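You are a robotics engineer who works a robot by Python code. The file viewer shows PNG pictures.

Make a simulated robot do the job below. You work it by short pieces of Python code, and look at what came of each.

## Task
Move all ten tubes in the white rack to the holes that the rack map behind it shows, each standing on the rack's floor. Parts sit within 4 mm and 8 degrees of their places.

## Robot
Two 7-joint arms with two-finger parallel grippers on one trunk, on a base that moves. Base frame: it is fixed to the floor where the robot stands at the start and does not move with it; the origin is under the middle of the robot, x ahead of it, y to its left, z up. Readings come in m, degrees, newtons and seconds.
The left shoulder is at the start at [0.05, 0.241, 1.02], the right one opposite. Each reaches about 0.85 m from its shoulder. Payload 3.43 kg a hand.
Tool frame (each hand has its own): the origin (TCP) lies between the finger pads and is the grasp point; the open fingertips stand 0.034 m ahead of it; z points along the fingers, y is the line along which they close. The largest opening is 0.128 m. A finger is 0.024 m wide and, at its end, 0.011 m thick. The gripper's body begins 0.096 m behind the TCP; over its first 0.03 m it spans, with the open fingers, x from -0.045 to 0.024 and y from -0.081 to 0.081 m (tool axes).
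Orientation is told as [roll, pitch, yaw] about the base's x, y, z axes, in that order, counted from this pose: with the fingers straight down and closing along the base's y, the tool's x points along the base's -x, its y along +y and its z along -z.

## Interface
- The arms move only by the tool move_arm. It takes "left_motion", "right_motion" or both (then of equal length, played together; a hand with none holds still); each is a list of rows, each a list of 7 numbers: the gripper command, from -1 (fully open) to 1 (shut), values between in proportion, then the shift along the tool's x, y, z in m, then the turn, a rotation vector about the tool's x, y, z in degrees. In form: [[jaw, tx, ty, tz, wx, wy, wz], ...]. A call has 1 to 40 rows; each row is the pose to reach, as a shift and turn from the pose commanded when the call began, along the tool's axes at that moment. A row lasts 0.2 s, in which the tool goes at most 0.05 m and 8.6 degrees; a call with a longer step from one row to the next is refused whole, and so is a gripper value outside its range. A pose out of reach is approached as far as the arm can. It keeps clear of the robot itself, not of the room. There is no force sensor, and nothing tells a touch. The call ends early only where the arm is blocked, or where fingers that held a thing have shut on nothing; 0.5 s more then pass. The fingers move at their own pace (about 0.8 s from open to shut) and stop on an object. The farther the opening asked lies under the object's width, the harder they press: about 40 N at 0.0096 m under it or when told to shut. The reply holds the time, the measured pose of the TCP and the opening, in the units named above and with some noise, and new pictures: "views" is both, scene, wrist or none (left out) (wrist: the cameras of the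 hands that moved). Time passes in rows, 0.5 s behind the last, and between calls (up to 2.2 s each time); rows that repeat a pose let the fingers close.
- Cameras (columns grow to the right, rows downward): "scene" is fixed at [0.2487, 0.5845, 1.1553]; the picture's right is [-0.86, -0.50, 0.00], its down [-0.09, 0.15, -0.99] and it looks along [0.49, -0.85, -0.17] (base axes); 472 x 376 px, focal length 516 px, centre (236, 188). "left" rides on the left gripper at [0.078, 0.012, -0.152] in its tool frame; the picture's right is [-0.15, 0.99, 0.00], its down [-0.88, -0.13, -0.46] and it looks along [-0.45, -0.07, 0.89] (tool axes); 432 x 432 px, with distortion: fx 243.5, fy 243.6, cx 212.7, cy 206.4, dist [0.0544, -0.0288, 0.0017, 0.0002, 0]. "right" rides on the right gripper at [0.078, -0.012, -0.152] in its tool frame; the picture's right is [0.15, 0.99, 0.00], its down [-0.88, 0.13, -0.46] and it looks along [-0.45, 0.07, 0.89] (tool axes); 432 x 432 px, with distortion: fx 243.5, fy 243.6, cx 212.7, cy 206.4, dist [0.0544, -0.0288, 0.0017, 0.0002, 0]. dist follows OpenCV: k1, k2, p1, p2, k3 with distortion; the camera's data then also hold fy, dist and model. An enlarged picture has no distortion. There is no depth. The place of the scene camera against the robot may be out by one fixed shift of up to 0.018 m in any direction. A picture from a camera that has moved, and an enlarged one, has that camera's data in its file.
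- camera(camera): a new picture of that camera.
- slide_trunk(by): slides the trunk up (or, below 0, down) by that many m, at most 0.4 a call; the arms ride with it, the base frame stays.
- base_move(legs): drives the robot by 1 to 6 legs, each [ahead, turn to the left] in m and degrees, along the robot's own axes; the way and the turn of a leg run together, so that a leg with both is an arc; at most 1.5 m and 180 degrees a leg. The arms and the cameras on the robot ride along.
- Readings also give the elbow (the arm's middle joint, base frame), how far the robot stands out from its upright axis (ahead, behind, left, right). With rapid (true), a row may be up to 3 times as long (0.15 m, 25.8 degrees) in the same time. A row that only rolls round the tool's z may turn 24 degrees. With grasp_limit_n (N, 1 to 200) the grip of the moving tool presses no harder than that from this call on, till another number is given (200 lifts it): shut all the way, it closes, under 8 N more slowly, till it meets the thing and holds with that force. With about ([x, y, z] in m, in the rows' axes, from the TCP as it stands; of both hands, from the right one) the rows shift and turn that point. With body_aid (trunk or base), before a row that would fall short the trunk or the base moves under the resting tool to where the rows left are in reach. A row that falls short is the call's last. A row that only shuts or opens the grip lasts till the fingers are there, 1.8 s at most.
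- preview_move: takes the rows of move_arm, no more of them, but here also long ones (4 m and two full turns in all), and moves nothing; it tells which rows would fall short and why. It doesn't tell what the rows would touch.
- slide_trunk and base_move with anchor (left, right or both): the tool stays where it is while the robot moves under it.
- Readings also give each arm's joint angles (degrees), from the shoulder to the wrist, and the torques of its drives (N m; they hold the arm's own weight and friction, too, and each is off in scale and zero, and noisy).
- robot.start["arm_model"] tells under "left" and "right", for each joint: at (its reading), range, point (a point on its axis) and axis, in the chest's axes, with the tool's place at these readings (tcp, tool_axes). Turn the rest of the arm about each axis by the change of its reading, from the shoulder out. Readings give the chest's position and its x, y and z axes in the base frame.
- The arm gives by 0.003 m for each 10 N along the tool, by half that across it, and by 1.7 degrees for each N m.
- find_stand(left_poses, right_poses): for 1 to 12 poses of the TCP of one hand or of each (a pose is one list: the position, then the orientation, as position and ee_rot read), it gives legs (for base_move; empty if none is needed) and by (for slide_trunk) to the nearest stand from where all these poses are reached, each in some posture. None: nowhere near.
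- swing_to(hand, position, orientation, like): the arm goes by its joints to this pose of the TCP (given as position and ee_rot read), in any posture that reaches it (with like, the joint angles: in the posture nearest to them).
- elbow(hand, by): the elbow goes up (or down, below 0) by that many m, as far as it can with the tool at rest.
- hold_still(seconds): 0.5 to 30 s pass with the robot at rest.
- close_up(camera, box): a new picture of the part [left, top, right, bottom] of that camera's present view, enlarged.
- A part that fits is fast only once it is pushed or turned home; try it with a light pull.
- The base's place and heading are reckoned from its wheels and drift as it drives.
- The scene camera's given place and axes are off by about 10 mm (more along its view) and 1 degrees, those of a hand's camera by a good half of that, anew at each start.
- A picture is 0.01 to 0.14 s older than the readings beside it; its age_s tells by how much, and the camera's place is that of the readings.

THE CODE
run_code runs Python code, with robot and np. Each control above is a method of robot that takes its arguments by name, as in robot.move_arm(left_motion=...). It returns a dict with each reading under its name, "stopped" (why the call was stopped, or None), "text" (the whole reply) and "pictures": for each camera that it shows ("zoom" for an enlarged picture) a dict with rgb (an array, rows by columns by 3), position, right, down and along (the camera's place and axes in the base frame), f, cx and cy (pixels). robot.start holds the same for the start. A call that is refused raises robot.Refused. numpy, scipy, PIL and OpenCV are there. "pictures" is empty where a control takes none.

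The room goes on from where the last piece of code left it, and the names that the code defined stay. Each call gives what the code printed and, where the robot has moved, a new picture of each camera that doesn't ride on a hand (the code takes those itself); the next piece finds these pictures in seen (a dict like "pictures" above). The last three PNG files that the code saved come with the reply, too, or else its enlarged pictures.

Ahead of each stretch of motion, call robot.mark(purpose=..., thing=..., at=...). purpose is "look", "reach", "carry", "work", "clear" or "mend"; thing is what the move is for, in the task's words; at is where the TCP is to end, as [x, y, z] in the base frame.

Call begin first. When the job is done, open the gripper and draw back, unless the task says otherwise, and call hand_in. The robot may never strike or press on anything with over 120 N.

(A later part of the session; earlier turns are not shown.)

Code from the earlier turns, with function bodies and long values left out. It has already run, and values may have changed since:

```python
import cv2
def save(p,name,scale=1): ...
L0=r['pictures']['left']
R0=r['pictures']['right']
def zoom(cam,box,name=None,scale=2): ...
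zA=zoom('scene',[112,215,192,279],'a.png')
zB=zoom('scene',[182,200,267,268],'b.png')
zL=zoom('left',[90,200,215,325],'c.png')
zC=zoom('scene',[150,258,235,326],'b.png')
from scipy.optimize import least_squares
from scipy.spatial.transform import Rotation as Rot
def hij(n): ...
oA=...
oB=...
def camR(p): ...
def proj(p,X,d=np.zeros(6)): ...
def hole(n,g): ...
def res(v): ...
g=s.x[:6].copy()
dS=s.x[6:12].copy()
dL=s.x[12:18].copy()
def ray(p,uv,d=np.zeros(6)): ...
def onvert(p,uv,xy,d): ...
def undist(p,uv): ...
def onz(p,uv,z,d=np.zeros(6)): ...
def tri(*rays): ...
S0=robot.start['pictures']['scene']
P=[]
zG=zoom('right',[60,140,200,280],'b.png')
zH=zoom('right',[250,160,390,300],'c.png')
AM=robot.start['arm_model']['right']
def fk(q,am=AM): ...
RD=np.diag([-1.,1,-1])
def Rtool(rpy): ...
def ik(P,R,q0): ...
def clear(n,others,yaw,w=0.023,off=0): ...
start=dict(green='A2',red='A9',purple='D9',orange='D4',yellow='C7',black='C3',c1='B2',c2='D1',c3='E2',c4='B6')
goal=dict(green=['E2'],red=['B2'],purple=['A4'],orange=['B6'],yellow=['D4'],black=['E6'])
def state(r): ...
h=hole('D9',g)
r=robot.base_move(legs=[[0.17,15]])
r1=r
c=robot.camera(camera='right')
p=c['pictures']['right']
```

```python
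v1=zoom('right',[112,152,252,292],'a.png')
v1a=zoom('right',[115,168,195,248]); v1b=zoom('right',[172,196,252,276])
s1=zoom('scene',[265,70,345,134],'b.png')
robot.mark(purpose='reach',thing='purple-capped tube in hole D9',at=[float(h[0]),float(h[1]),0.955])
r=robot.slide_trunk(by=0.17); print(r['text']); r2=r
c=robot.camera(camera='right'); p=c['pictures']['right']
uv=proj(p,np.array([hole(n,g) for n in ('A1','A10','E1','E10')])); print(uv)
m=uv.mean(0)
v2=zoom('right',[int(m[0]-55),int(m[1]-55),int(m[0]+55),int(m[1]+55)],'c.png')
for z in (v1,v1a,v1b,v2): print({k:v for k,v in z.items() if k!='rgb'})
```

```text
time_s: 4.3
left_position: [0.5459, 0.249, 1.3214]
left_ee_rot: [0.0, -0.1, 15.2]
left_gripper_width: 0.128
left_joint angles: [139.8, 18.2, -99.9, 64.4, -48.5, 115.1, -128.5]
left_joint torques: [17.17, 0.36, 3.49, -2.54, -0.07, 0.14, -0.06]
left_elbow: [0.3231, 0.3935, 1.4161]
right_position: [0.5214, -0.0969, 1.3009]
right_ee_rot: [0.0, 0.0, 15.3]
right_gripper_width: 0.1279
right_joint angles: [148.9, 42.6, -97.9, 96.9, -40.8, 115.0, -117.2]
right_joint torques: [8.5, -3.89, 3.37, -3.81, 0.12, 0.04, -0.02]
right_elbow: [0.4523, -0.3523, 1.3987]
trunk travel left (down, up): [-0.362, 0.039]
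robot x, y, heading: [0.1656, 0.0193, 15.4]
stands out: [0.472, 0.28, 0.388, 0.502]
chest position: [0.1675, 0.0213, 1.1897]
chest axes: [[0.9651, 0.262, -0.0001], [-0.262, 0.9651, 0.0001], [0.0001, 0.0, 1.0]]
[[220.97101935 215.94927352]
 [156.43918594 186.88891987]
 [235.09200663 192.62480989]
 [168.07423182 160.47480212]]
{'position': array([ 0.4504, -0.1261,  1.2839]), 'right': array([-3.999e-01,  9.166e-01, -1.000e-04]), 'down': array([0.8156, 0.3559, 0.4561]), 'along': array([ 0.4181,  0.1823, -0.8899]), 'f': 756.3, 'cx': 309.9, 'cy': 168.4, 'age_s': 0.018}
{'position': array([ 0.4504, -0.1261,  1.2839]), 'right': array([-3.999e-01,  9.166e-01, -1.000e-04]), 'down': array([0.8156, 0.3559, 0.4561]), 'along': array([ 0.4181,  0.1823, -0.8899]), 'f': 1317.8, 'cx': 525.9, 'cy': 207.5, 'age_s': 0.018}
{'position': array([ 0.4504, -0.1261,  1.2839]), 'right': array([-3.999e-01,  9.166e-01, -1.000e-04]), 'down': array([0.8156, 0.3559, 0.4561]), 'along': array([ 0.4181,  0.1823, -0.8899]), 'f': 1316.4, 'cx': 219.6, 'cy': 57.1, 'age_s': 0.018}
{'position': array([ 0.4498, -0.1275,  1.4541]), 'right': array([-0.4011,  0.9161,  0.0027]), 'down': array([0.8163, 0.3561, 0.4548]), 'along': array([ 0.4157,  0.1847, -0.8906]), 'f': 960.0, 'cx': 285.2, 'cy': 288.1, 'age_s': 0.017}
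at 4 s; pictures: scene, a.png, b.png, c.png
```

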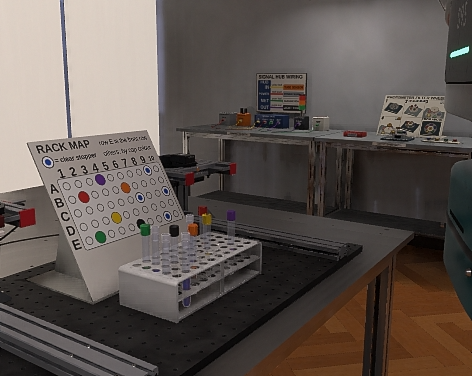

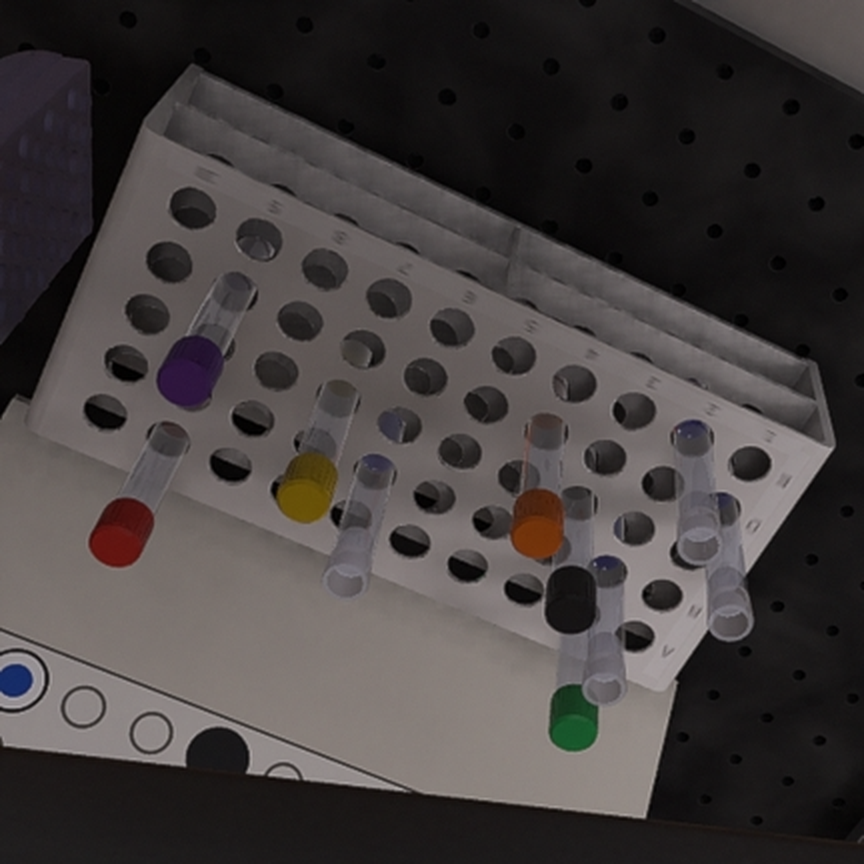

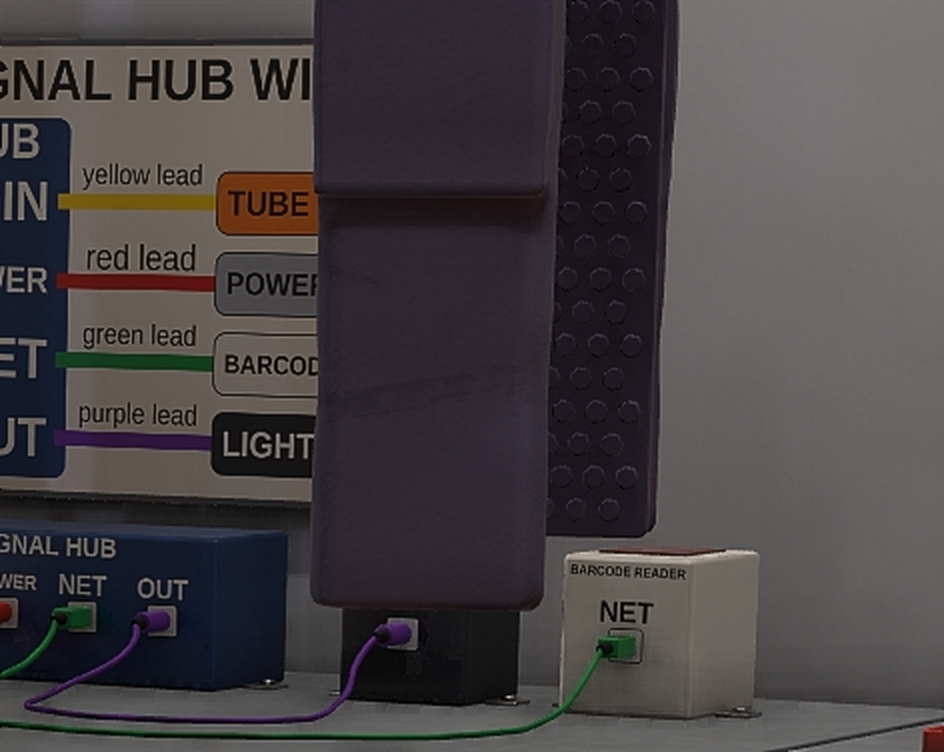

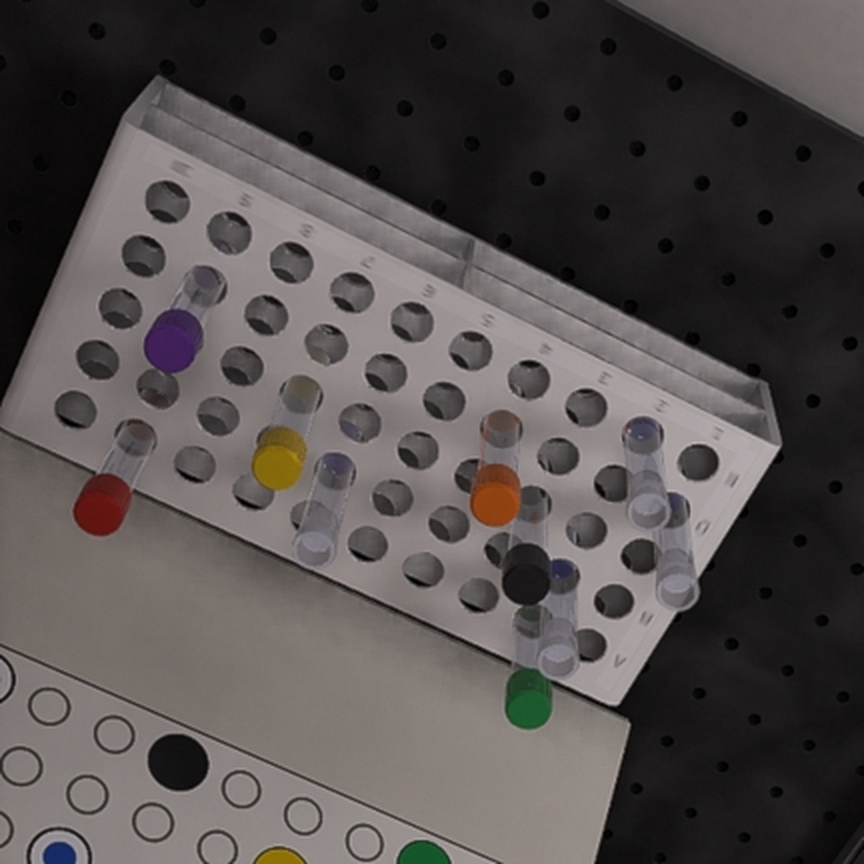

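```python
from scipy.ndimage import map_coordinates, gaussian_filter
NAMES=[a+str(b) for a in 'ABCDE' for b in range(1,11)]
def gxy(n): i,j=hij(n); return np.array([(2-i)*0.02,(4.5-j)*0.02])
def homog(o):
    H,_=cv2.findHomography(np.array([gxy(n) for n in o]),np.array(list(o.values()),float)); return H
def happ(H,P):
    q=np.c_[P.reshape(-1,2),np.ones(P.size//2)]@H.T; return (q[:,:2]/q[:,2:]).reshape(P.shape)
def findholes(p,H,skip=(),rad=0.0067,win=0.0018,it=2,minin=0.6):
    G=gaussian_filter(np.array(p['rgb'],float).mean(2),0.7); hh,ww=G.shape
    th=np.linspace(0,2*np.pi,48,endpoint=False); U=np.c_[np.cos(th),np.sin(th)]
    for k in range(it):
        rs=np.linspace(rad-win,rad+win,41); out={}; rr=[]
        for n in NAMES:
            if n in skip: continue
            P=gxy(n)+U[:,None,:]*rs[None,:,None]; uv=happ(H,P)
            if uv.min()<1 or uv[...,0].max()>ww-1 or uv[...,1].max()>hh-1: continue
            I=map_coordinates(G,[uv[...,1]-0.5,uv[...,0]-0.5],order=3,prefilter=False)
            D=np.gradient(I,axis=1); j=D.argmax(1); e=rs[j]; con=I[:,-4:].mean(1)-I[:,:4].mean(1)
            ok=(j>1)&(j<39)&(con>10)
            if ok.sum()<48*minin: continue
            f=least_squares(lambda v:(v[2]+U[ok]@v[:2]-e[ok])*1e3,[0,0,rad],loss='cauchy',f_scale=0.15,x_scale=1e-3)
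            if (np.abs(f.fun)<0.3).sum()<48*minin: continue
            out[n]=happ(H,gxy(n)+f.x[:2]); rr.append(f.x[2])
        if len(out)>=8: H=homog(out)
        win=min(win,0.0013)
    er=[np.linalg.norm(happ(H,gxy(n))-out[n]) for n in out]
    return out,H,(len(out),round(float(np.median(rr))*1000,2) if rr else None,round(float(np.sqrt(np.mean(np.square(er)))),2) if er else None)
half=lambda o:{k:np.array(v)/2 for k,v in o.items()}
o1,H1,i1=findholes(v1,homog(half(dict(E10=(192,207),E1=(750,463),A10=(105,412),A3=(523,589),B1=(662,595),E5=(513,356)))))
o2,H2,i2=findholes(v2,homog(half(dict(E10=(167,201),E1=(698,462),A10=(75,409),A3=(478,595),B1=(614,601),E5=(470,351)))))
print(i1,i2)
def Kof(p): return np.array([[p['f'],0,p['cx']],[0,p['f'],p['cy']],[0,0,1]])
o1a,_,i=findholes(v1a,Kof(v1a)@np.linalg.inv(Kof(v1))@H1); print(i)
o1b,_,i=findholes(v1b,Kof(v1b)@np.linalg.inv(Kof(v1))@H1); print(i)
# nominal hand-eye
def handeye(p,r):
    P,e=state(r); R=Rtool(e); return R.T@(np.array(p['position'])-P), R.T@camR(p)
for p,rr in ((R0,robot.start),(v1,r1),(v2,r2)):
    t,R=handeye(p,rr); print(t.round(4),Rot.from_matrix(R).as_rotvec(degrees=True).round(2))
for n in ('E10','E5','A5'):
    if n in o1 and n in o1a: print(n,happ(Kof(v1a)@np.linalg.inv(Kof(v1)),o1[n])-o1a[n])
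for p,o in ((v1,o1),(v2,o2)):
    def f(v):
        gg=np.r_[g[:4],v[6],0.02]; return (proj(p,np.array([hole(n,gg) for n in o]),v[:6])-np.array(list(o.values()))).ravel()
    s=least_squares(f,np.r_[np.zeros(6),0.02],x_scale=0.01); print(s.x.round(5),np.sqrt(np.mean(s.fun**2)))
```

```text
(41, 6.59, 0.16) (47, 6.7, 0.17)
(23, 6.56, 0.31)
(23, 6.58, 0.35)
[ 0.0751 -0.0124 -0.1517] [-22.4  -19.27  79.98]
[ 0.0751 -0.0105 -0.1529] [-22.34 -19.33  80.08]
[ 0.0771 -0.0106 -0.1532] [-22.39 -19.13  80.06]
E10 [0.0462061  0.43282038]
A5 [0.23765686 0.46702733]
[ 0.01453  0.00035  0.00802 -0.00385  0.00198 -0.0123   0.01865] 0.11527927588649284
[ 0.01356 -0.00091  0.01684 -0.00301  0.002   -0.01103  0.01863] 0.12111448835696507
at 4 s; pictures: none, as the robot has not moved
```

```python
def gxy(n): i,j=hij(n); return np.array([(2-i)*0.0191,(4.5-j)*0.0205])
o1,H1,i1=findholes(v1,homog(o1)); o2,H2,i2=findholes(v2,homog(o2))
sA,HA,iA=findholes(zA,homog(half(oA)),minin=0.5); sB,HB,iB=findholes(zB,homog(half(oB)),minin=0.5); print(i1,i2,iA,iB)
tHE=np.array([0.078,-0.012,-0.152]); RHE=Rot.from_matrix(np.array([handeye(p,rr)[1] for p,rr in ((R0,robot.start),(v1,r1),(v2,r2))])).mean().as_matrix()
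print(RHE.T.round(3))
def toolcam(p): return dict(position=tHE,right=RHE[:,0],down=RHE[:,1],along=RHE[:,2],f=p['f'],cx=p['cx'],cy=p['cy'])
FING=[(zG,[0.012,-0.064,0.034],(408,134)),(zG,[-0.012,-0.064,0.034],(407,312)),(zH,[0.012,0.064,0.034],(235,154)),(zH,[-0.012,0.064,0.034],(187,305))]
for p,X,uv in FING: print(proj(toolcam(p),X)*2,uv)
VIEWS=[(v1,o1),(v2,o2)]
def BA(verbose=True):
    global g,dR,dS,DV
    nv=len(VIEWS)
    def res(v):
        g=v[:6]; dR=v[6:12]; dS=v[12:18]; r=[]
        for k,(p,o) in enumerate(VIEWS):
            dv=v[18+6*k:24+6*k]; X=np.array([hole(n,g) for n in o])
            r+=list(((proj(p,X,dR+dv)-np.array(list(o.values())))/0.3).ravel())+list(dv[:3]/0.0008)+list(dv[3:]/0.0018)
        for p,o in ((zA,half(oA)),(zB,half(oB))):
            X=np.array([hole(n,g) for n in o]); r+=list(((proj(p,X,dS)-np.array(list(o.values())))/0.4).ravel())
        for p,X,uv in FING: r+=list(((proj(toolcam(p),X,dR)[0]-np.array(uv)/2)/(p['f']/0.2*0.0005)))
        r+=list(dS[:3]/0.015)+list(dS[3:]/0.02)+list(dR[:3]/0.004)+list(dR[3:]/0.008)
        return np.array(r)
    s=least_squares(res,np.r_[g,np.zeros(12+6*nv)],x_scale=0.01)
    sd=np.sqrt(np.diag(np.linalg.inv(s.jac.T@s.jac)))
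    g=s.x[:6].copy(); dR=s.x[6:12].copy(); dS=s.x[12:18].copy(); DV=s.x[18:].reshape(-1,6)
    if verbose:
        print('g',g.round(5),sd[:6].round(5)); print('dR',dR.round(4),sd[6:12].round(4)); print('dS',dS.round(4)); print(DV.round(4)); print('rms',np.sqrt(np.mean(s.fun**2)))
        for p,X,uv in FING: print((proj(toolcam(p),X,dR)[0]*2-uv).round(1),end=' ')
np.set_printoptions(suppress=True,linewidth=160)
BA()
print(hole('D9',g))
```

```text
(42, 6.53, 0.2) (48, 6.62, 0.16) (17, 6.42, 0.35) (28, 6.41, 0.4)
[[ 0.145  0.989 -0.001]
 [-0.881  0.129 -0.456]
 [-0.451  0.067  0.89 ]]
[[454.57151731 148.24852494]] (408, 134)
[[454.38252016 319.77048058]] (407, 312)
[[271.1632876  160.24436921]] (235, 154)
[[220.89334595 318.34839371]] (187, 305)
g [ 0.70255 -0.07641  0.87003 -0.07235  0.01964  0.02105] [0.00215 0.00114 0.00365 0.00377 0.00014 0.00015]
dR [ 0.006   0.0001  0.0019 -0.0056 -0.0028 -0.0022] [0.0007 0.0006 0.0007 0.0029 0.003  0.0032]
dS [-0.01    0.0112 -0.006  -0.031   0.0177 -0.0034]
[[ 0.0002 -0.0005 -0.0004  0.0007  0.0003 -0.0006]
 [-0.0002  0.0005  0.0004 -0.0009 -0.0008  0.0001]]
rms 0.5687586673219179
[-1.   1.4] [ 2.6 -3.3] [ 0.3 -3.3] [-1.   5.4] [ 0.67763417 -0.14848134  0.87002634]
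at 4 s; pictures: none, as the robot has not moved
```

```python
CP=np.array([0.5207,-0.0965,1.3005]); CR=Rtool([0,0,15.3]); CJ=-1.0
LOG=[]
def jaw(w): return float(np.clip(1-2*w/0.128,-1,1))
def rows_for(P,Rs,J):
    return [[float(j)]+[float(x) for x in CR.T@(p-CP)]+[float(x) for x in Rot.from_matrix(CR.T@R).as_rotvec(degrees=True)] for p,R,j in zip(P,Rs,J)]
def play(P,Rs,J,**kw):
    global CP,CR,CJ,LAST
    r=robot.move_arm(right_motion=rows_for(P,Rs,J),**kw); LAST=r
    CP=np.array(P[-1]); CR=Rs[-1]; CJ=J[-1]
    p,e=state(r); LOG.append((CP.copy(),p,e))
    print('t',r['time_s'],'stopped',r['stopped'],'pos',p,'err mm',((p-CP)*1000).round(1),'rot',e,'w',r['right_gripper_width'])
    if r['stopped']: print(r['text']); raise RuntimeError('stopped')
    return r
def bez(C,t):
    C=[np.array(c,float) for c in C]
    while len(C)>1: C=[a*(1-t)+b*t for a,b in zip(C[:-1],C[1:])]
    return C[0]
def timed(path,vmax=0.21,acc=0.5,vcap=None):
    path=np.array(path); ds=np.linalg.norm(np.diff(path,axis=0),axis=1); keep=np.r_[True,ds>1e-7]; path=path[keep]
    s=np.r_[0,np.cumsum(np.linalg.norm(np.diff(path,axis=0),axis=1))]
    S=np.linspace(0,s[-1],600); Q=np.stack([np.interp(S,s,path[:,k]) for k in range(3)],1); d=S[1]
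    v=np.full(600,vmax)
    if vcap is not None: v=np.minimum(v,[vcap(a,S[-1]-a) for a in S])
    v[0]=v[-1]=0
    for k in range(1,600): v[k]=min(v[k],np.sqrt(v[k-1]**2+2*acc*d))
    for k in range(598,-1,-1): v[k]=min(v[k],np.sqrt(v[k+1]**2+2*acc*d))
    T=np.r_[0,np.cumsum(2*d/(v[1:]+v[:-1]))]; n=max(1,int(np.ceil(T[-1]/0.2-0.05)))
    sk=np.interp(np.arange(1,n+1)/n*T[-1],T,S)
    return np.stack([np.interp(sk,S,Q[:,k]) for k in range(3)],1),sk,S[-1]
sm=lambda x:(lambda u:u*u*(3-2*u))(np.clip(x,0,1))
def slerp(Ra,Rb,u): return Ra@Rot.from_rotvec(u*Rot.from_matrix(Ra.T@Rb).as_rotvec()).as_matrix()
h=hole('D9',g); tgt=np.array([h[0],h[1],0.992])
P,sk,L=timed([bez([CP,[h[0],h[1],1.13],tgt],t) for t in np.linspace(0,1,60)])
Rs=[slerp(CR,Rtool([0,0,22]),sm(a/L/0.85)) for a in sk]; J=[CJ+(jaw(0.026)-CJ)*min(1,(k+1)/6) for k in range(len(sk))]
print(robot.preview_move(right_motion=rows_for(P,Rs,J))['text'])
robot.mark(purpose='reach',thing='purple-capped tube in hole D9',at=[float(h[0]),float(h[1]),0.943])
r=play(P,Rs,J); print(r['text'])
def boxat(cam,X,size):
    p=robot.camera(camera=cam)['pictures'][cam]
    m=proj(p,X,dR if cam=='right' else dS).mean(0); hh,ww=p['rgb'].shape[:2]; sx=size; sy=size*hh/ww
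    x0=int(np.clip(m[0]-sx/2,0,ww-sx)); y0=int(np.clip(m[1]-sy/2,0,hh-sy))
    return [x0,y0,int(x0+sx),int(round(y0+sy))]
v3=zoom('right',boxat('right',np.array([hole(n,g) for n in ('A1','A10','E1','E10')]),210),'a.png')
v3f=zoom('right',boxat('right',CP-[0,0,0.05],90),'b.png')
s3=zoom('scene',boxat('scene',CP-[0,0,0.045],80),'c.png')
```

```text
every row is in reach
t 7.0 stopped None pos [ 0.6775 -0.1488  0.9911] err mm [-0.1 -0.3 -0.9] rot [ 0.1 -0.1 21.9] w 0.0264
time_s: 7.0
left_position: [0.5456, 0.2491, 1.322]
left_ee_rot: [0.0, -0.1, 15.2]
left_gripper_width: 0.128
left_joint angles: [139.9, 18.1, -99.9, 64.2, -48.4, 115.2, -128.5]
left_joint torques: [16.32, 0.35, 3.37, -2.32, -0.14, 0.09, -0.01]
left_elbow: [0.3231, 0.3935, 1.4161]
right_position: [0.6775, -0.1488, 0.9911]
right_ee_rot: [0.1, -0.1, 21.9]
right_gripper_width: 0.0264
right_joint angles: [113.9, 57.4, -113.8, 104.9, -78.6, 83.4, -142.5]
right_joint torques: [11.22, -2.5, 5.4, -1.32, -0.08, -0.13, 0.01]
right_elbow: [0.5112, -0.3949, 1.2575]
right joints allow a turn about the tool's z of: [320.0, -30.0]
trunk travel left (down, up): [-0.362, 0.039]
robot x, y, heading: [0.1656, 0.0193, 15.4]
stands out: [0.496, 0.28, 0.387, 0.562]
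chest position: [0.1673, 0.0213, 1.1896]
chest axes: [[0.9651, 0.262, 0.0], [-0.262, 0.9651, 0.0], [0.0, 0.0, 1.0]]
at 7 s; pictures: scene, a.png, b.png, c.png
```

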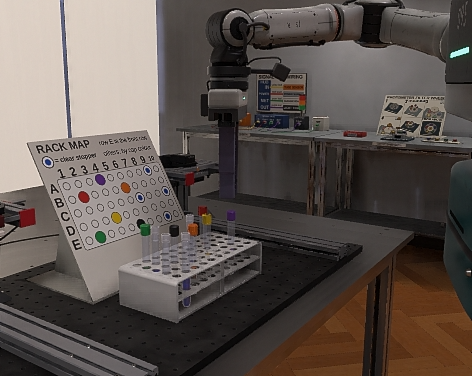

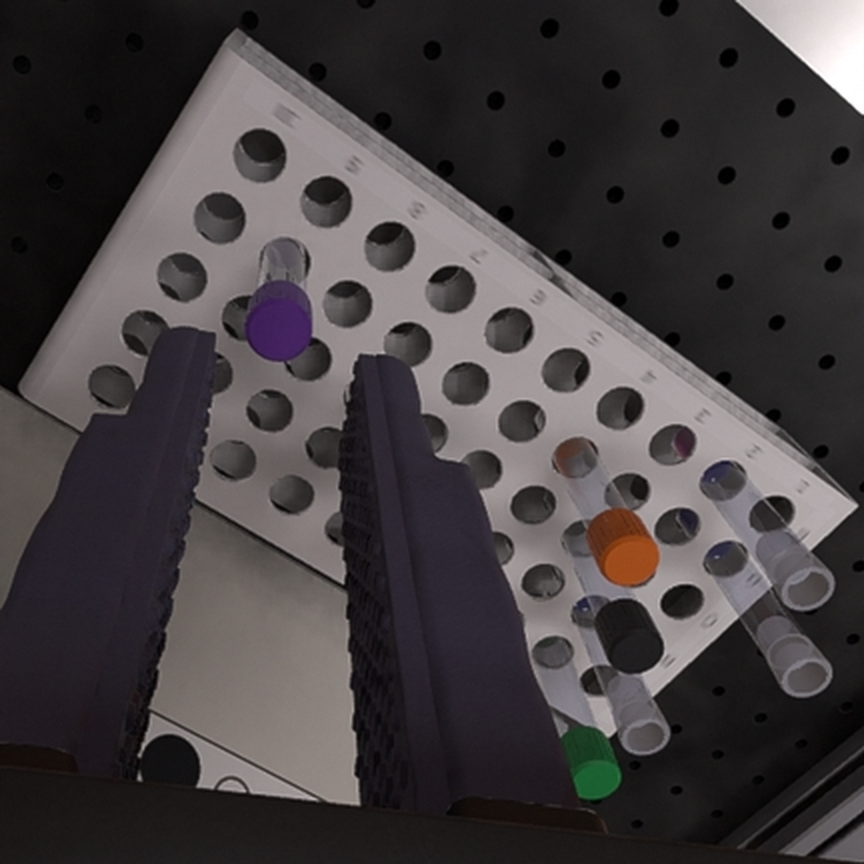

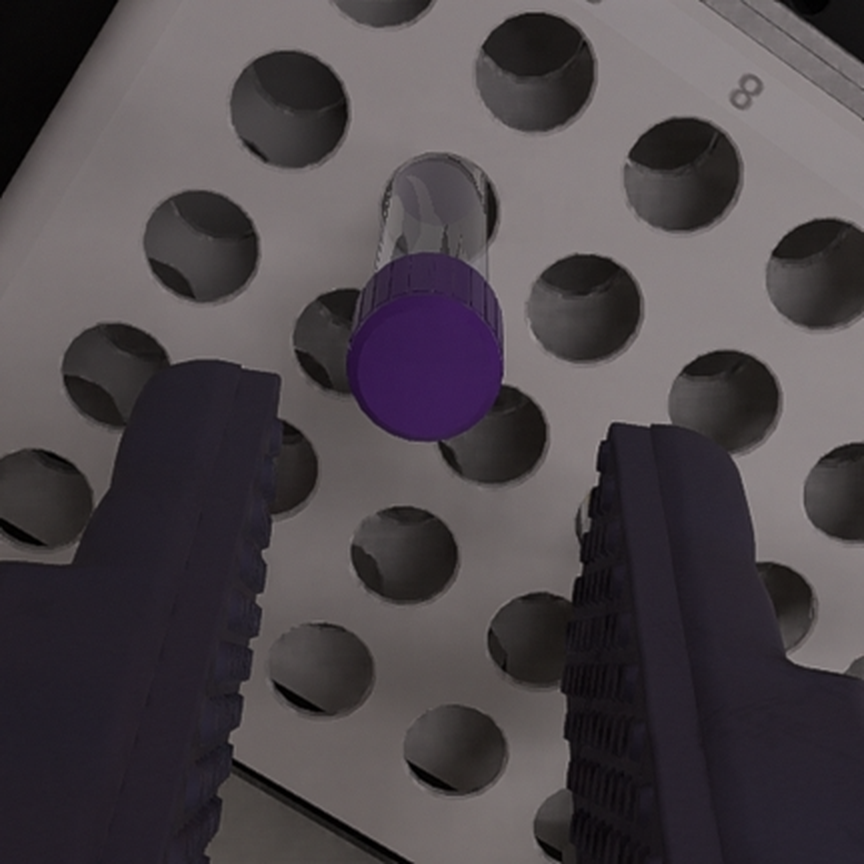

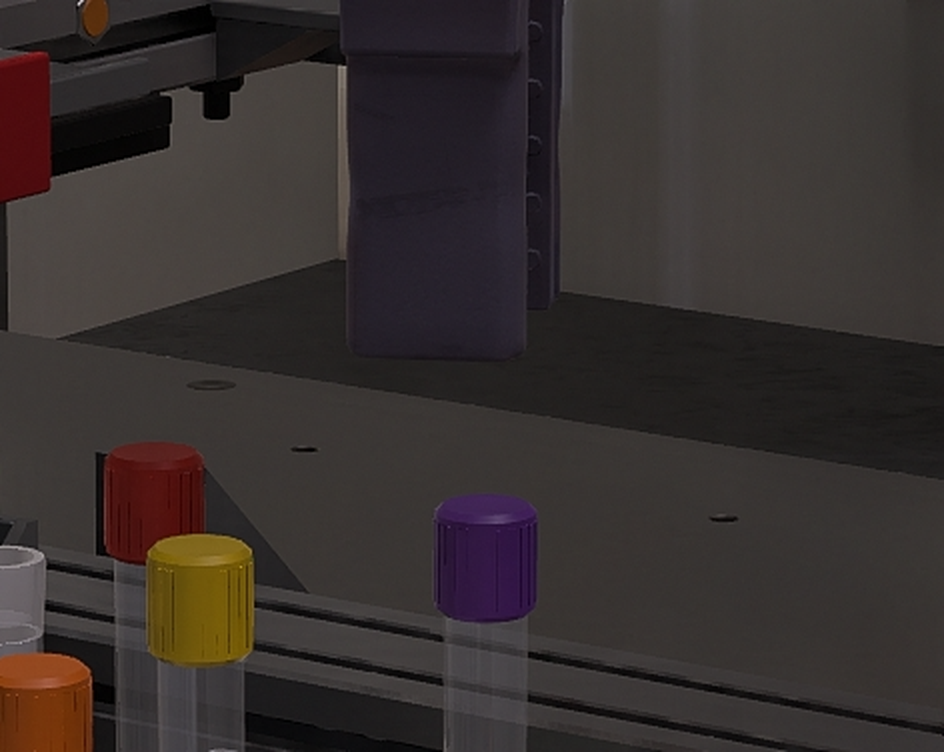

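```python
def Hpred(p,d):
    return homog({n:proj(p,hole(n,g),d)[0] for n in NAMES})
o3,H3,i3=findholes(v3,homog(half(dict(E10=(260,155),E3=(672,444),A10=(111,386),A7=(291,494),C1=(682,601),E5=(565,370)))),minin=0.75); print(i3)
VIEWS=[(v1,o1),(v2,o2),(v3,o3)]
FING=[(zG,[0.012,-0.065,0.034],(408,134)),(zG,[-0.012,-0.065,0.034],(407,312)),(zH,[0.012,0.065,0.034],(235,154)),(zH,[-0.012,0.065,0.034],(187,305)),(v3f,[0.012,-0.0142,0.034],(280,373)),(v3f,[0.012,0.0142,0.034],(611,423))]
SF=[(0,s1,[0.012,-0.065,0.034],(652,537)),(0,s1,[0.0,0.074,0.034],(425,610)),(2,s3,[0.012,-0.0142,0.034],(553,309)),(2,s3,[0,0.0235,0.034],(433,359))]
def toolpose(p,dv):
    R=camR(p); C=np.array(p['position'])+R@dv[:3]; R=R@Rot.from_rotvec(dv[3:]).as_matrix(); Rt=R@RHE.T; return C-Rt@tHE,Rt
def BA(verbose=True):
    global g,dR,dS,DV
    nv=len(VIEWS)
    def res(v):
        g=v[:6]; dR=v[6:12]; dS=v[12:18]; r=[]
        for k,(p,o) in enumerate(VIEWS):
            dv=v[18+6*k:24+6*k]; X=np.array([hole(n,g) for n in o])
            r+=list(((proj(p,X,dR+dv)-np.array(list(o.values())))/0.3).ravel())+list(dv[:3]/0.0008)+list(dv[3:]/0.0018)
        for p,o in ((zA,half(oA)),(zB,half(oB))):
            X=np.array([hole(n,g) for n in o]); r+=list(((proj(p,X,dS)-np.array(list(o.values())))/0.4).ravel())
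        for p,X,uv in FING: r+=list(((proj(toolcam(p),X,dR)[0]-np.array(uv)/2)/(p['f']/0.2*0.0006)))
        for k,p,X,uv in SF:
            Pt,Rt=toolpose(VIEWS[k][0],v[18+6*k:24+6*k]); r+=list((proj(p,Pt+Rt@np.array(X),dS)[0]-np.array(uv)/2)/1.5)
        r+=list(dS[:3]/0.015)+list(dS[3:]/0.02)+list(dR[:3]/0.004)+list(dR[3:]/0.008)
        return np.array(r)
    s=least_squares(res,np.r_[g,dR,dS,np.zeros(6*nv)],x_scale=0.01)
    sd=np.sqrt(np.diag(np.linalg.inv(s.jac.T@s.jac)))
    g=s.x[:6].copy(); dR=s.x[6:12].copy(); dS=s.x[12:18].copy(); DV=s.x[18:].reshape(-1,6)
    if verbose:
        print('g',g.round(5),sd[:6].round(5)); print('dR',dR.round(4),sd[6:12].round(4)); print('dS',dS.round(4)); print(DV.round(4)); print('rms',np.sqrt(np.mean(s.fun**2)))
        for p,X,uv in FING: print((proj(toolcam(p),X,dR)[0]*2-uv).round(1),end=' ')
        print()
        for k,p,X,uv in SF:
            Pt,Rt=toolpose(VIEWS[k][0],DV[k]); print((proj(p,Pt+Rt@np.array(X),dS)[0]*2-uv).round(1),end=' ')
        print()
BA()
print(hole('D9',g), toolpose(v3,DV[2])[0], handeye(v3,LAST)[0])
print('cap top',tri(ray(v3f,np.array([425,370])/2,dR+DV[2]),ray(s3,np.array([486,507])/2,dS)))
print(v3['position'],v3f['position'])
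```

```text
(27, 6.66, 0.11)
g [ 0.70157 -0.07696  0.87222 -0.07069  0.01964  0.02106] [0.00075 0.00071 0.00082 0.00263 0.00006 0.00006]
dR [ 0.0059  0.0008 -0.0008 -0.0038 -0.0021 -0.004 ] [0.0005 0.0004 0.0006 0.0016 0.0019 0.0023]
dS [-0.0079  0.009  -0.0065 -0.031   0.0165 -0.0041]
[[-0.0002 -0.0008 -0.0006 -0.0002  0.0002 -0.    ]
 [-0.0004  0.0006  0.0003 -0.0014 -0.001   0.0005]
 [ 0.0005  0.0003  0.0003  0.0012  0.0006 -0.0002]]
rms 0.538327834697747
[-1.4  0.4] [ 1.7 -6.4] [ 1.  -2.1] [0.1 4.5] [-1.3 -0.7] [ 2.2 -3. ] 
[-2.9 -1.9] [0.9 1. ] [-1.3 -1.5] [0.6 1.3] 
[ 0.67677192 -0.14910984  0.87221996] [ 0.67954466 -0.14688395  0.9921967 ] [ 0.07613003 -0.01148612 -0.15295338]
cap top (array([ 0.67626465, -0.14980832,  0.93081015]), [np.float64(0.00014232969121027604), np.float64(0.0001423296912102748)])
[ 0.611  -0.1882  1.1439] [ 0.611  -0.1882  1.1439]
at 7 s; pictures: none, as the robot has not moved
```

```python
OFF=toolpose(v3,DV[2])[0]-CP; print(OFF)
TOP=0.0590; DEPTH=0.027
ZG=lambda: g[2]+TOP-DEPTH+0.034
h=hole('D9',g); tgt=np.array([h[0],h[1],ZG()])-OFF
P,sk,L=timed([bez([CP,[tgt[0],tgt[1],CP[2]-0.008],[tgt[0],tgt[1],CP[2]-0.012],tgt],t) for t in np.linspace(0,1,40)],vmax=0.1,acc=0.3)
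P=list(P)+[P[-1]]; J=[CJ]*(len(P)-1)+[1.0]
robot.mark(purpose='reach',thing='purple-capped tube in hole D9',at=[float(x) for x in tgt])
r=play(P,[CR]*len(P),J,grasp_limit_n=16)
def look(name=None,size=210):
    X=np.array([hole(n,g) for n in ('A1','A10','E1','E10')]).mean(0)*0.6+0.4*np.r_[CP[:2],g[2]]
    p=zoom('right',boxat('right',X,size),name)
    o,H,i=findholes(p,Hpred(p,dR),win=0.003,it=1,minin=0.7)
    o,H,i=findholes(p,H,minin=0.75)
    VIEWS.append((p,o)); BA(False); Pt,Rt=toolpose(p,DV[-1])
    print(i,'vis',Pt.round(4),'off mm',((Pt-CP)*1000).round(1),'rpy',Rot.from_matrix(Rt@RD).as_euler('xyz',degrees=True).round(2),'dv',DV[-1].round(4))
    return Pt,Rt
Pt,Rt=look('a.png')
s4=zoom('scene',boxat('scene',CP-[0,0,0.05],80),'c.png')
```

```text
[0.00191049 0.00159739 0.0001967 ]
t 9.3 stopped None pos [ 0.6752 -0.1508  0.9384] err mm [ 0.3 -0.1  0.4] rot [ 0.1 -0.1 21.9] w 0.0136
(26, 6.68, 0.16) vis [ 0.6782 -0.1501  0.939 ] off mm [3.3 0.6 1. ] rpy [ 0.01 -0.16 21.98] dv [ 0.0001  0.0001  0.0003  0.0005 -0.0007  0.0009]
at 9 s; pictures: scene, a.png, c.png
```

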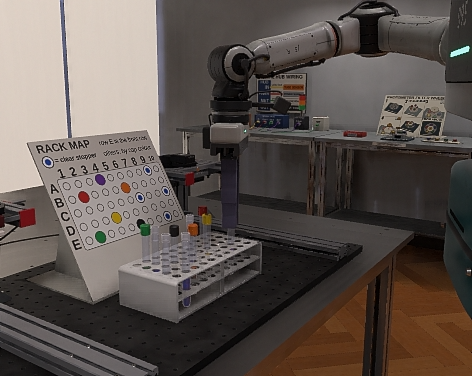

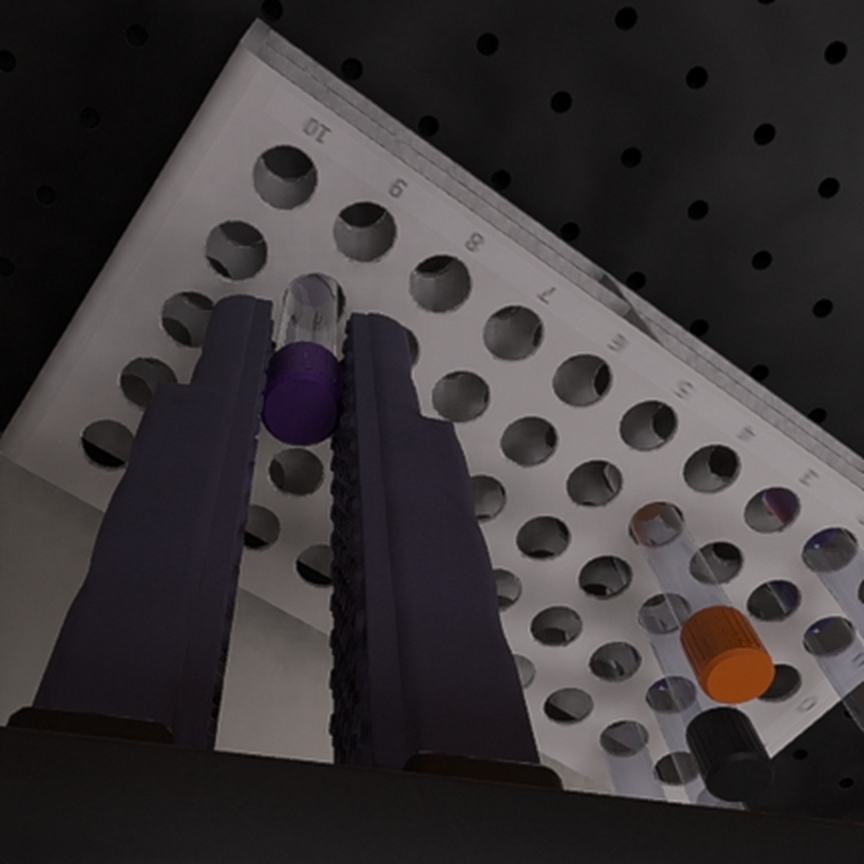

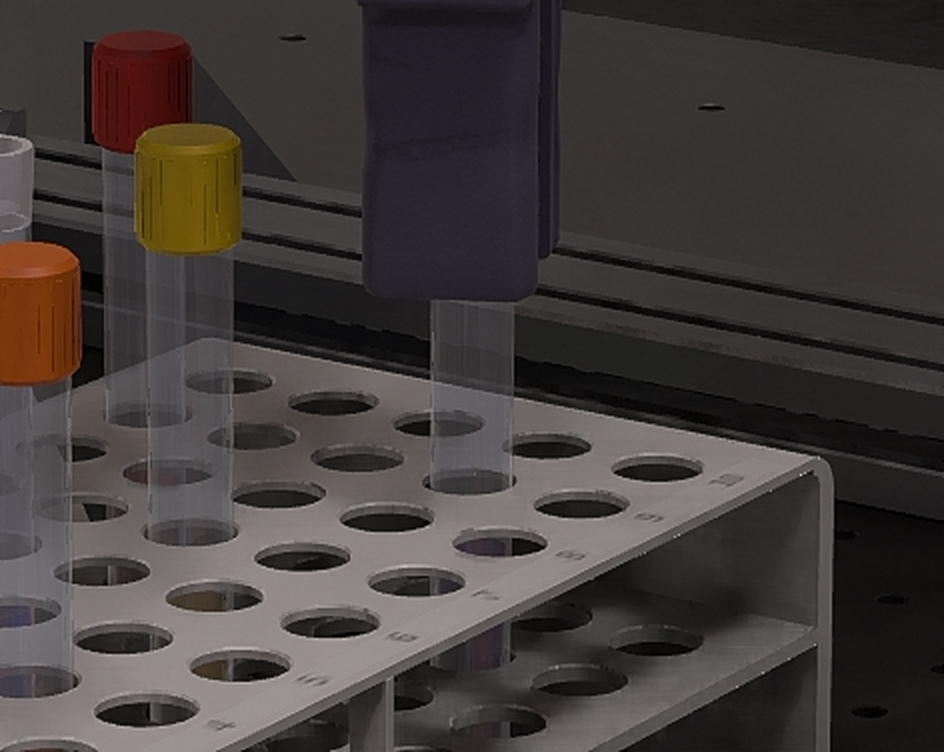

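```python
where=dict(start); BOT=0.122
def tubeclear(path,skip):
    m=1
    for k,n in where.items():
        if k==skip: continue
        h=hole(n,g)
        for p in path:
            q=p+OFF; dh=np.linalg.norm(q[:2]-h[:2])-0.0075-0.0062; dz=q[2]-BOT-(g[2]+TOP)
            m=min(m,np.hypot(max(dh,0),max(dz,0)))
    return m
def carry_path(k,tgt):
    a=np.r_[CP[:2],g[2]+BOT+0.012-OFF[2]]; b=np.r_[tgt[:2],max(tgt[2],a[2])+0.002]
    need=min(0.012,0.9*tubeclear([a,b],k))
    for H in np.arange(0.02,0.12,0.004):
        d=np.linalg.norm(b[:2]-a[:2]); u=np.r_[(b[:2]-a[:2])/d,0]; up=np.array([0,0,1.]); done=False
        for rr in (0.05,0.04,0.03):
            rh=min(rr,d/2); rv=min(rr,H); A=a+H*up; B=np.r_[b[:2],A[2]]
            path=[CP,a]+[bez([A-rv*up,A,A+rh*u],t) for t in np.linspace(0,1,20)]+[bez([B-rh*u,B,B-min(rv,B[2]-b[2])*up],t) for t in np.linspace(0,1,20)]+[b,tgt]
            dense=np.concatenate([np.linspace(x,y,max(2,int(np.linalg.norm(y-x)/0.002))) for x,y in zip(path[1:-1],path[2:])])
            c=tubeclear(dense,k)
            if c>=need: done=True; break
        if done: break
    print('arc',round(H,3),rr,'clearance',round(c,4)); assert done
    return path
def carry(k,n,yaw,above=0.006):
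    h=hole(n,g); tgt=h+[0,0,BOT+above]-OFF
    P,sk,L=timed(carry_path(k,tgt),vmax=0.2,acc=0.4,vcap=lambda a,b:0.11 if a<0.055 else 1)
    Rs=[slerp(CR,Rtool([0,0,yaw]),sm((a-0.07)/(L-0.085))) for a in sk]
    robot.mark(purpose='carry',thing=label(k)+' to hole '+n,at=[float(tgt[0]),float(tgt[1]),float(ZG()-OFF[2])])
    return play(P,Rs,[1.0]*len(P))
def label(k): return 'clear-stoppered tube' if k[0]=='c' else k+'-capped tube'
print(hole('D9',g),g)
OFF=np.array([0.0026,0.0011,0.0006])
r=carry('purple','A4',22)
Pt,Rt=look('a.png')
def tipviews(n):
    global vt,st
    vt=zoom('right',boxat('right',hole(n,g)+[0,0,0.02],72),'b.png')
    st=zoom('scene',boxat('scene',hole(n,g)+[0,0,0.035],79),'c.png')
    print('hole px hand',proj(vt,hole(n,g),dR+DV[-1])*2,'scene',proj(st,hole(n,g),dS)*2)
tipviews('A4')
```

```text
[ 0.67652079 -0.14912483  0.87249205] [ 0.70128077 -0.07702062  0.87249205 -0.07054227  0.01961623  0.02104859]
arc 0.06 0.04 clearance 0.0126
t 11.9 stopped None pos [ 0.739  -0.0491  0.9999] err mm [-1.   0.3  0. ] rot [ 0.1 -0.1 21.8] w 0.0136
(36, 6.66, 0.12) vis [ 0.7413 -0.0481  1.0012] off mm [1.3 1.3 1.3] rpy [ 0.04 -0.14 22.25] dv [ 0.0003  0.0013  0.0001 -0.0012  0.0024 -0.004 ]
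hole px hand [[435.79207586 356.69760412]] scene [[483.84692834 634.02940819]]
at 12 s; pictures: scene, a.png, b.png, c.png
```

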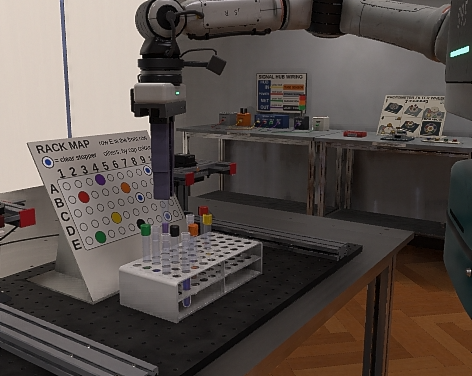

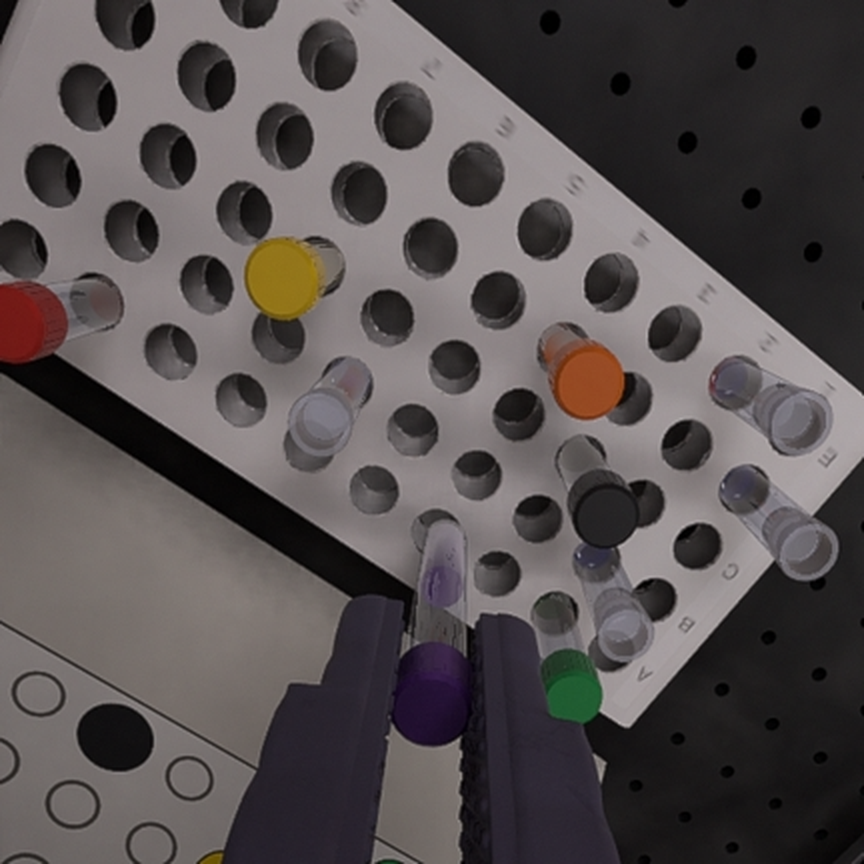

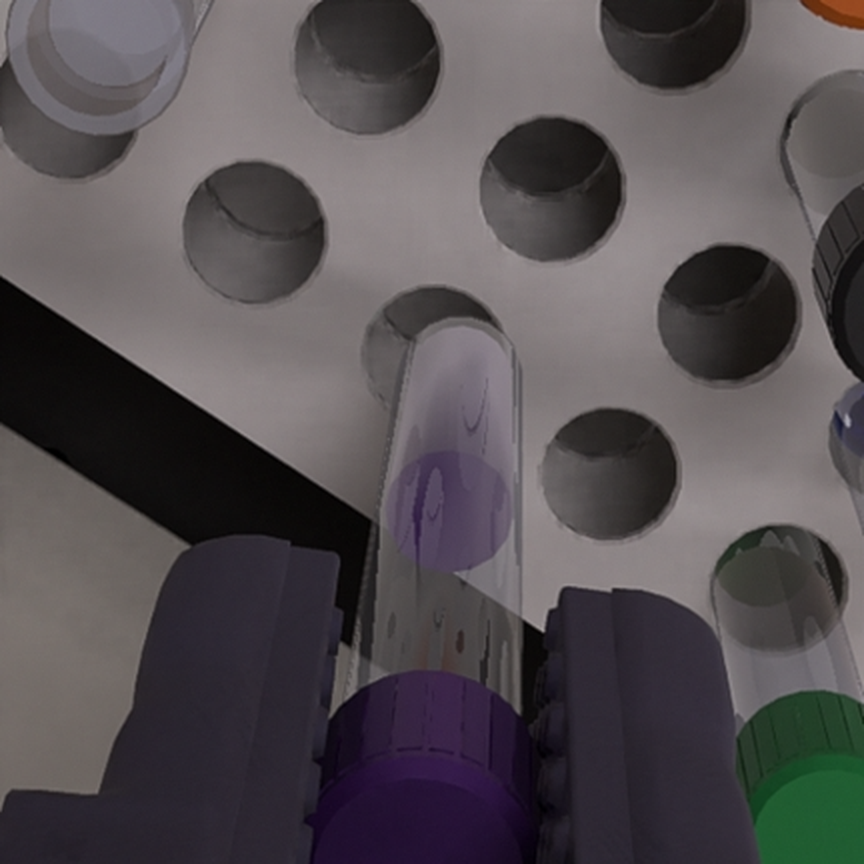

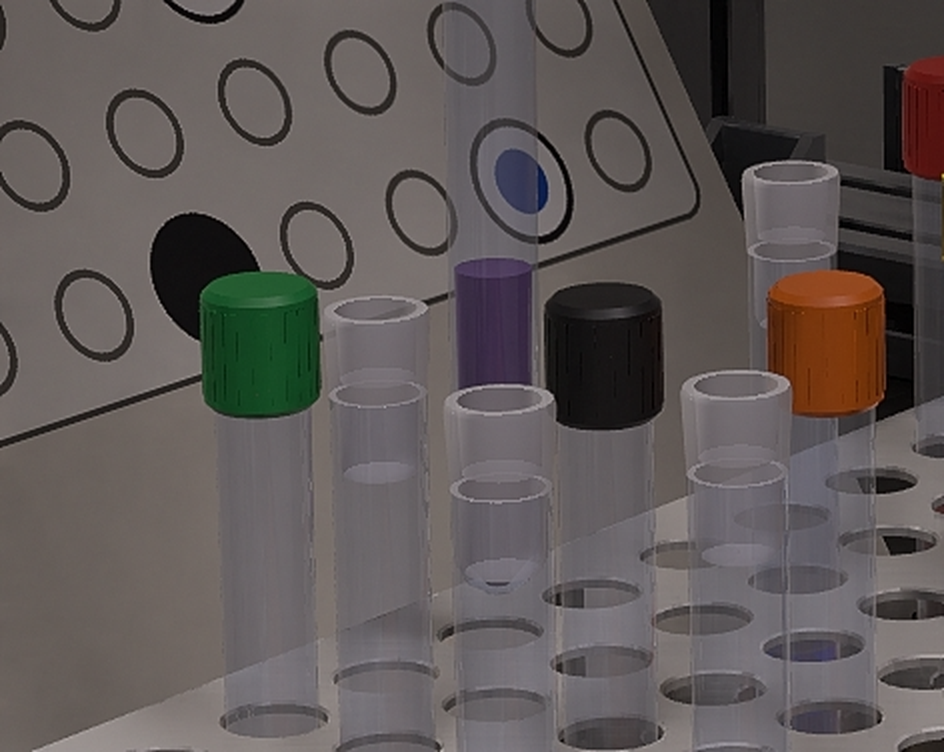

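```python
zA2=zoom('scene',[112,215,192,279]); zB2=zoom('scene',[182,200,267,268]); zC2=zoom('scene',[150,258,235,326])
def shift(a,b,box):
    x0,y0,x1,y1=box; A=np.float32(a['rgb']).mean(2); B=np.float32(b['rgb']).mean(2)
    w=np.eye(2,3,dtype=np.float32); cc,w=cv2.findTransformECC(A[y0:y1,x0:x1],B[y0:y1,x0:x1],w,cv2.MOTION_TRANSLATION); return w[:,2].round(2),round(cc,3)
print('map',shift(zA,zA2,(10,10,150,140)),'A1',shift(zA,zA2,(90,285,240,345)),'E10',shift(zB,zB2,(300,215,450,290)),'E1',shift(zC,zC2,(100,85,200,150)),'table',shift(zC,zC2,(280,290,470,375)))
print(proj(zA,hole('A4',g),dS)*2)
d=dR+DV[-1]
X,e=tri(ray(vt,np.array([459,381])/2,d),ray(st,np.array([496,548])/2,dS)); print('tip sphere centre rel hole',((X-hole('A4',g))*1000).round(1),e,'tool',(Rt.T@(X-Pt)).round(4))
X,e=tri(ray(vt,np.array([449,511])/2,d),ray(st,np.array([493,268])/2,dS)); print('liquid top',((X-hole('A4',g))*1000).round(1),e,'tool',(Rt.T@(X-Pt)).round(4))
```

```text
map (array([ 0.05, -0.02], dtype=float32), 0.986) A1 (array([ 1.85, -0.03], dtype=float32), 0.979) E10 (array([4.06, 0.94], dtype=float32), 0.994) E1 (array([0.71, 0.3 ], dtype=float32), 0.993) table (array([-0.1 , -0.03], dtype=float32), 0.988)
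[[618.79234746 459.68969836]]
tip sphere centre rel hole [-2.8  1.2 13.2] [np.float64(0.0003885883255604733), np.float64(0.0003885883255607592)] tool [0.0015 0.0007 0.1157]
liquid top [-3.1  0.8 52.3] [np.float64(0.0003001613918613183), np.float64(0.00030016139186131826)] tool [0.0019 0.0005 0.0765]
at 12 s; pictures: 052_zoom.png, 053_zoom.png, 054_zoom.png
```

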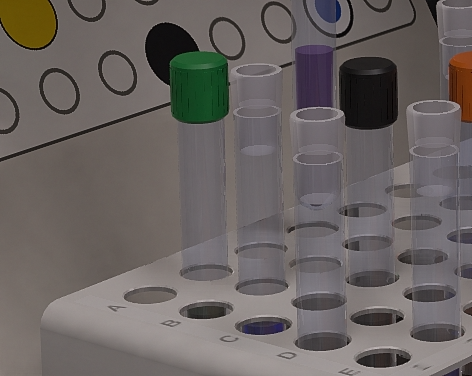

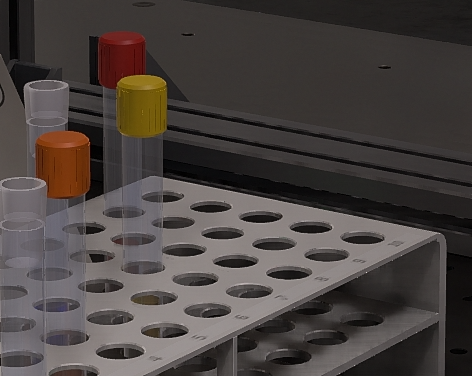

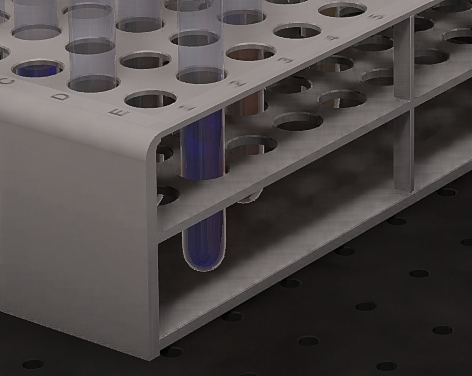

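```python
allviews=list(VIEWS); VIEWS=allviews[:4]; BA(); g0=g.copy()
print('s4 E10 pred',proj(s4,hole('E10',g0),dS)*2,'zB',proj(zB,hole('E10',g0),dS)*2)
def rackpose():
    global g,zAn,zBn
    zAn=zoom('scene',[112,215,192,279]); zBn=zoom('scene',[182,200,267,268]); D=[]
    for p0,p,o0 in ((zA,zAn,sA),(zB,zBn,sB)):
        A=gaussian_filter(np.float32(p0['rgb']).mean(2),1.0); B=gaussian_filter(np.float32(p['rgb']).mean(2),1.0)
        for n in NAMES:
            u=proj(p0,hole(n,g0),dS)[0]; w0=proj(p,hole(n,g),dS)[0]-u; x0,y0=int(u[0]-32),int(u[1]-13)
            if x0<12 or y0<6 or x0+76>472 or y0+32>376: continue
            w=np.float32([[1,0,x0+w0[0]],[0,1,y0+w0[1]]])
            try: cc,w=cv2.findTransformECC(A[y0:y0+26,x0:x0+64].copy(),B,w,cv2.MOTION_TRANSLATION)
            except cv2.error: continue
            if cc>0.85: D.append((p0,n,w[:,2]-[x0,y0]))
    def mk(v): q=g0.copy(); q[[0,1,3]]+=v; return q
    f=least_squares(lambda v:np.concatenate([(proj(p,hole(n,mk(v)),dS)-proj(p,hole(n,g0),dS))[0]-d for p,n,d in D]),(g-g0)[[0,1,3]],loss='cauchy',f_scale=0.2,x_scale=0.001)
    g=mk(f.x); print('rack shift mm',(f.x[:2]*1000).round(2),'deg',round(np.degrees(f.x[2]),2),len(D),'med',np.median(np.abs(f.fun)).round(2))
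rackpose()
def pnp(p,o):
    X=np.array([hole(n,g) for n in o]); U=np.array(list(o.values()))
    f=least_squares(lambda dv:np.r_[((proj(p,X,dR+dv)-U)/0.2).ravel(),dv[:3]/0.0015,dv[3:]/0.002],np.zeros(6),x_scale=0.001,loss='soft_l1',f_scale=2); return f.x
OFFS=[]
def look(name=None,size=210):
    global dv,Pt,Rt
    rackpose()
    X=np.array([hole(n,g) for n in ('A1','A10','E1','E10')]).mean(0)*0.6+0.4*np.r_[CP[:2],g[2]]
    p=zoom('right',boxat('right',X,size),name)
    o,H,i=findholes(p,Hpred(p,dR),win=0.003,it=1,minin=0.7)
    o,H,i=findholes(p,H,minin=0.75)
    dv=pnp(p,o); Pt,Rt=toolpose(p,dv); OFFS.append((CP.copy(),Pt-CP,toolpose(p,np.zeros(6))[0]-CP))
    print(i,'vis',Pt.round(4),'off mm',((Pt-CP)*1000).round(1),'rpy',Rot.from_matrix(Rt@RD).as_euler('xyz',degrees=True).round(2),'dv',dv.round(4))
look()
def tipat(n,a,b):
    X,e=tri(ray(vt,np.array(a)/2,dR+dv),ray(st,np.array(b)/2,dS)); print('rel hole mm',((X-hole(n,g))*1000).round(1),'miss',round(e[0]*2000,1),'tool',(Rt.T@(X-Pt)).round(4)); return X
X=tipat('A4',(459,381),(496,548)); X2=tipat('A4',(449,511),(493,268))
print('hole px hand',proj(vt,hole('A4',g),dR+dv)*2,'scene',proj(st,hole('A4',g),dS)*2)
```

```text
g [ 0.70128 -0.07702  0.87249 -0.07054  0.01962  0.02105] [0.0006  0.00059 0.00065 0.00251 0.00005 0.00005]
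dR [ 0.0059  0.0009 -0.0007 -0.0031 -0.0022 -0.0037] [0.0004 0.0004 0.0005 0.0014 0.0017 0.0022]
dS [-0.0078  0.0088 -0.0057 -0.031   0.0166 -0.0043]
[[-0.0002 -0.0009 -0.0007 -0.0004  0.0003 -0.0003]
 [-0.0005  0.0006  0.0003 -0.0015 -0.0008  0.0002]
 [ 0.0005  0.0002  0.      0.0011  0.0009 -0.0005]
 [ 0.0001  0.0001  0.0003  0.0005 -0.0007  0.0009]]
rms 0.5220880989668312
[-1.7  0.2] [ 1.5 -6.4] [ 1.2 -2.4] [0.3 4.3] [-1.5 -1.1] [ 2.3 -3.5] 
[-3.1 -2.1] [0.9 0.8] [-1.5 -1.3] [0.4 1.5] 
s4 E10 pred [[656.63682774 469.40308237]] zB [[717.63490532 474.82768192]]
rack shift mm [-0.99 -0.1 ] deg -0.39 44 med 0.16
rack shift mm [-0.99 -0.1 ] deg -0.39 44 med 0.16
(37, 6.66, 0.13) vis [ 0.7409 -0.0479  1.0013] off mm [0.8 1.5 1.4] rpy [ 0.11 -0.1  21.93] dv [ 0.0009  0.0011 -0.0001 -0.0007  0.0009  0.0016]
rel hole mm [-2.3  1.4 13. ] miss 0.0 tool [0.0012 0.0009 0.1157]
rel hole mm [-2.6  0.9 52.2] miss 0.1 tool [0.0015 0.0006 0.0766]
hole px hand [[436.50591359 356.37660411]] scene [[490.30674727 634.17838442]]
at 12 s; pictures: 057_zoom.png, 058_zoom.png, 060_zoom.png
```

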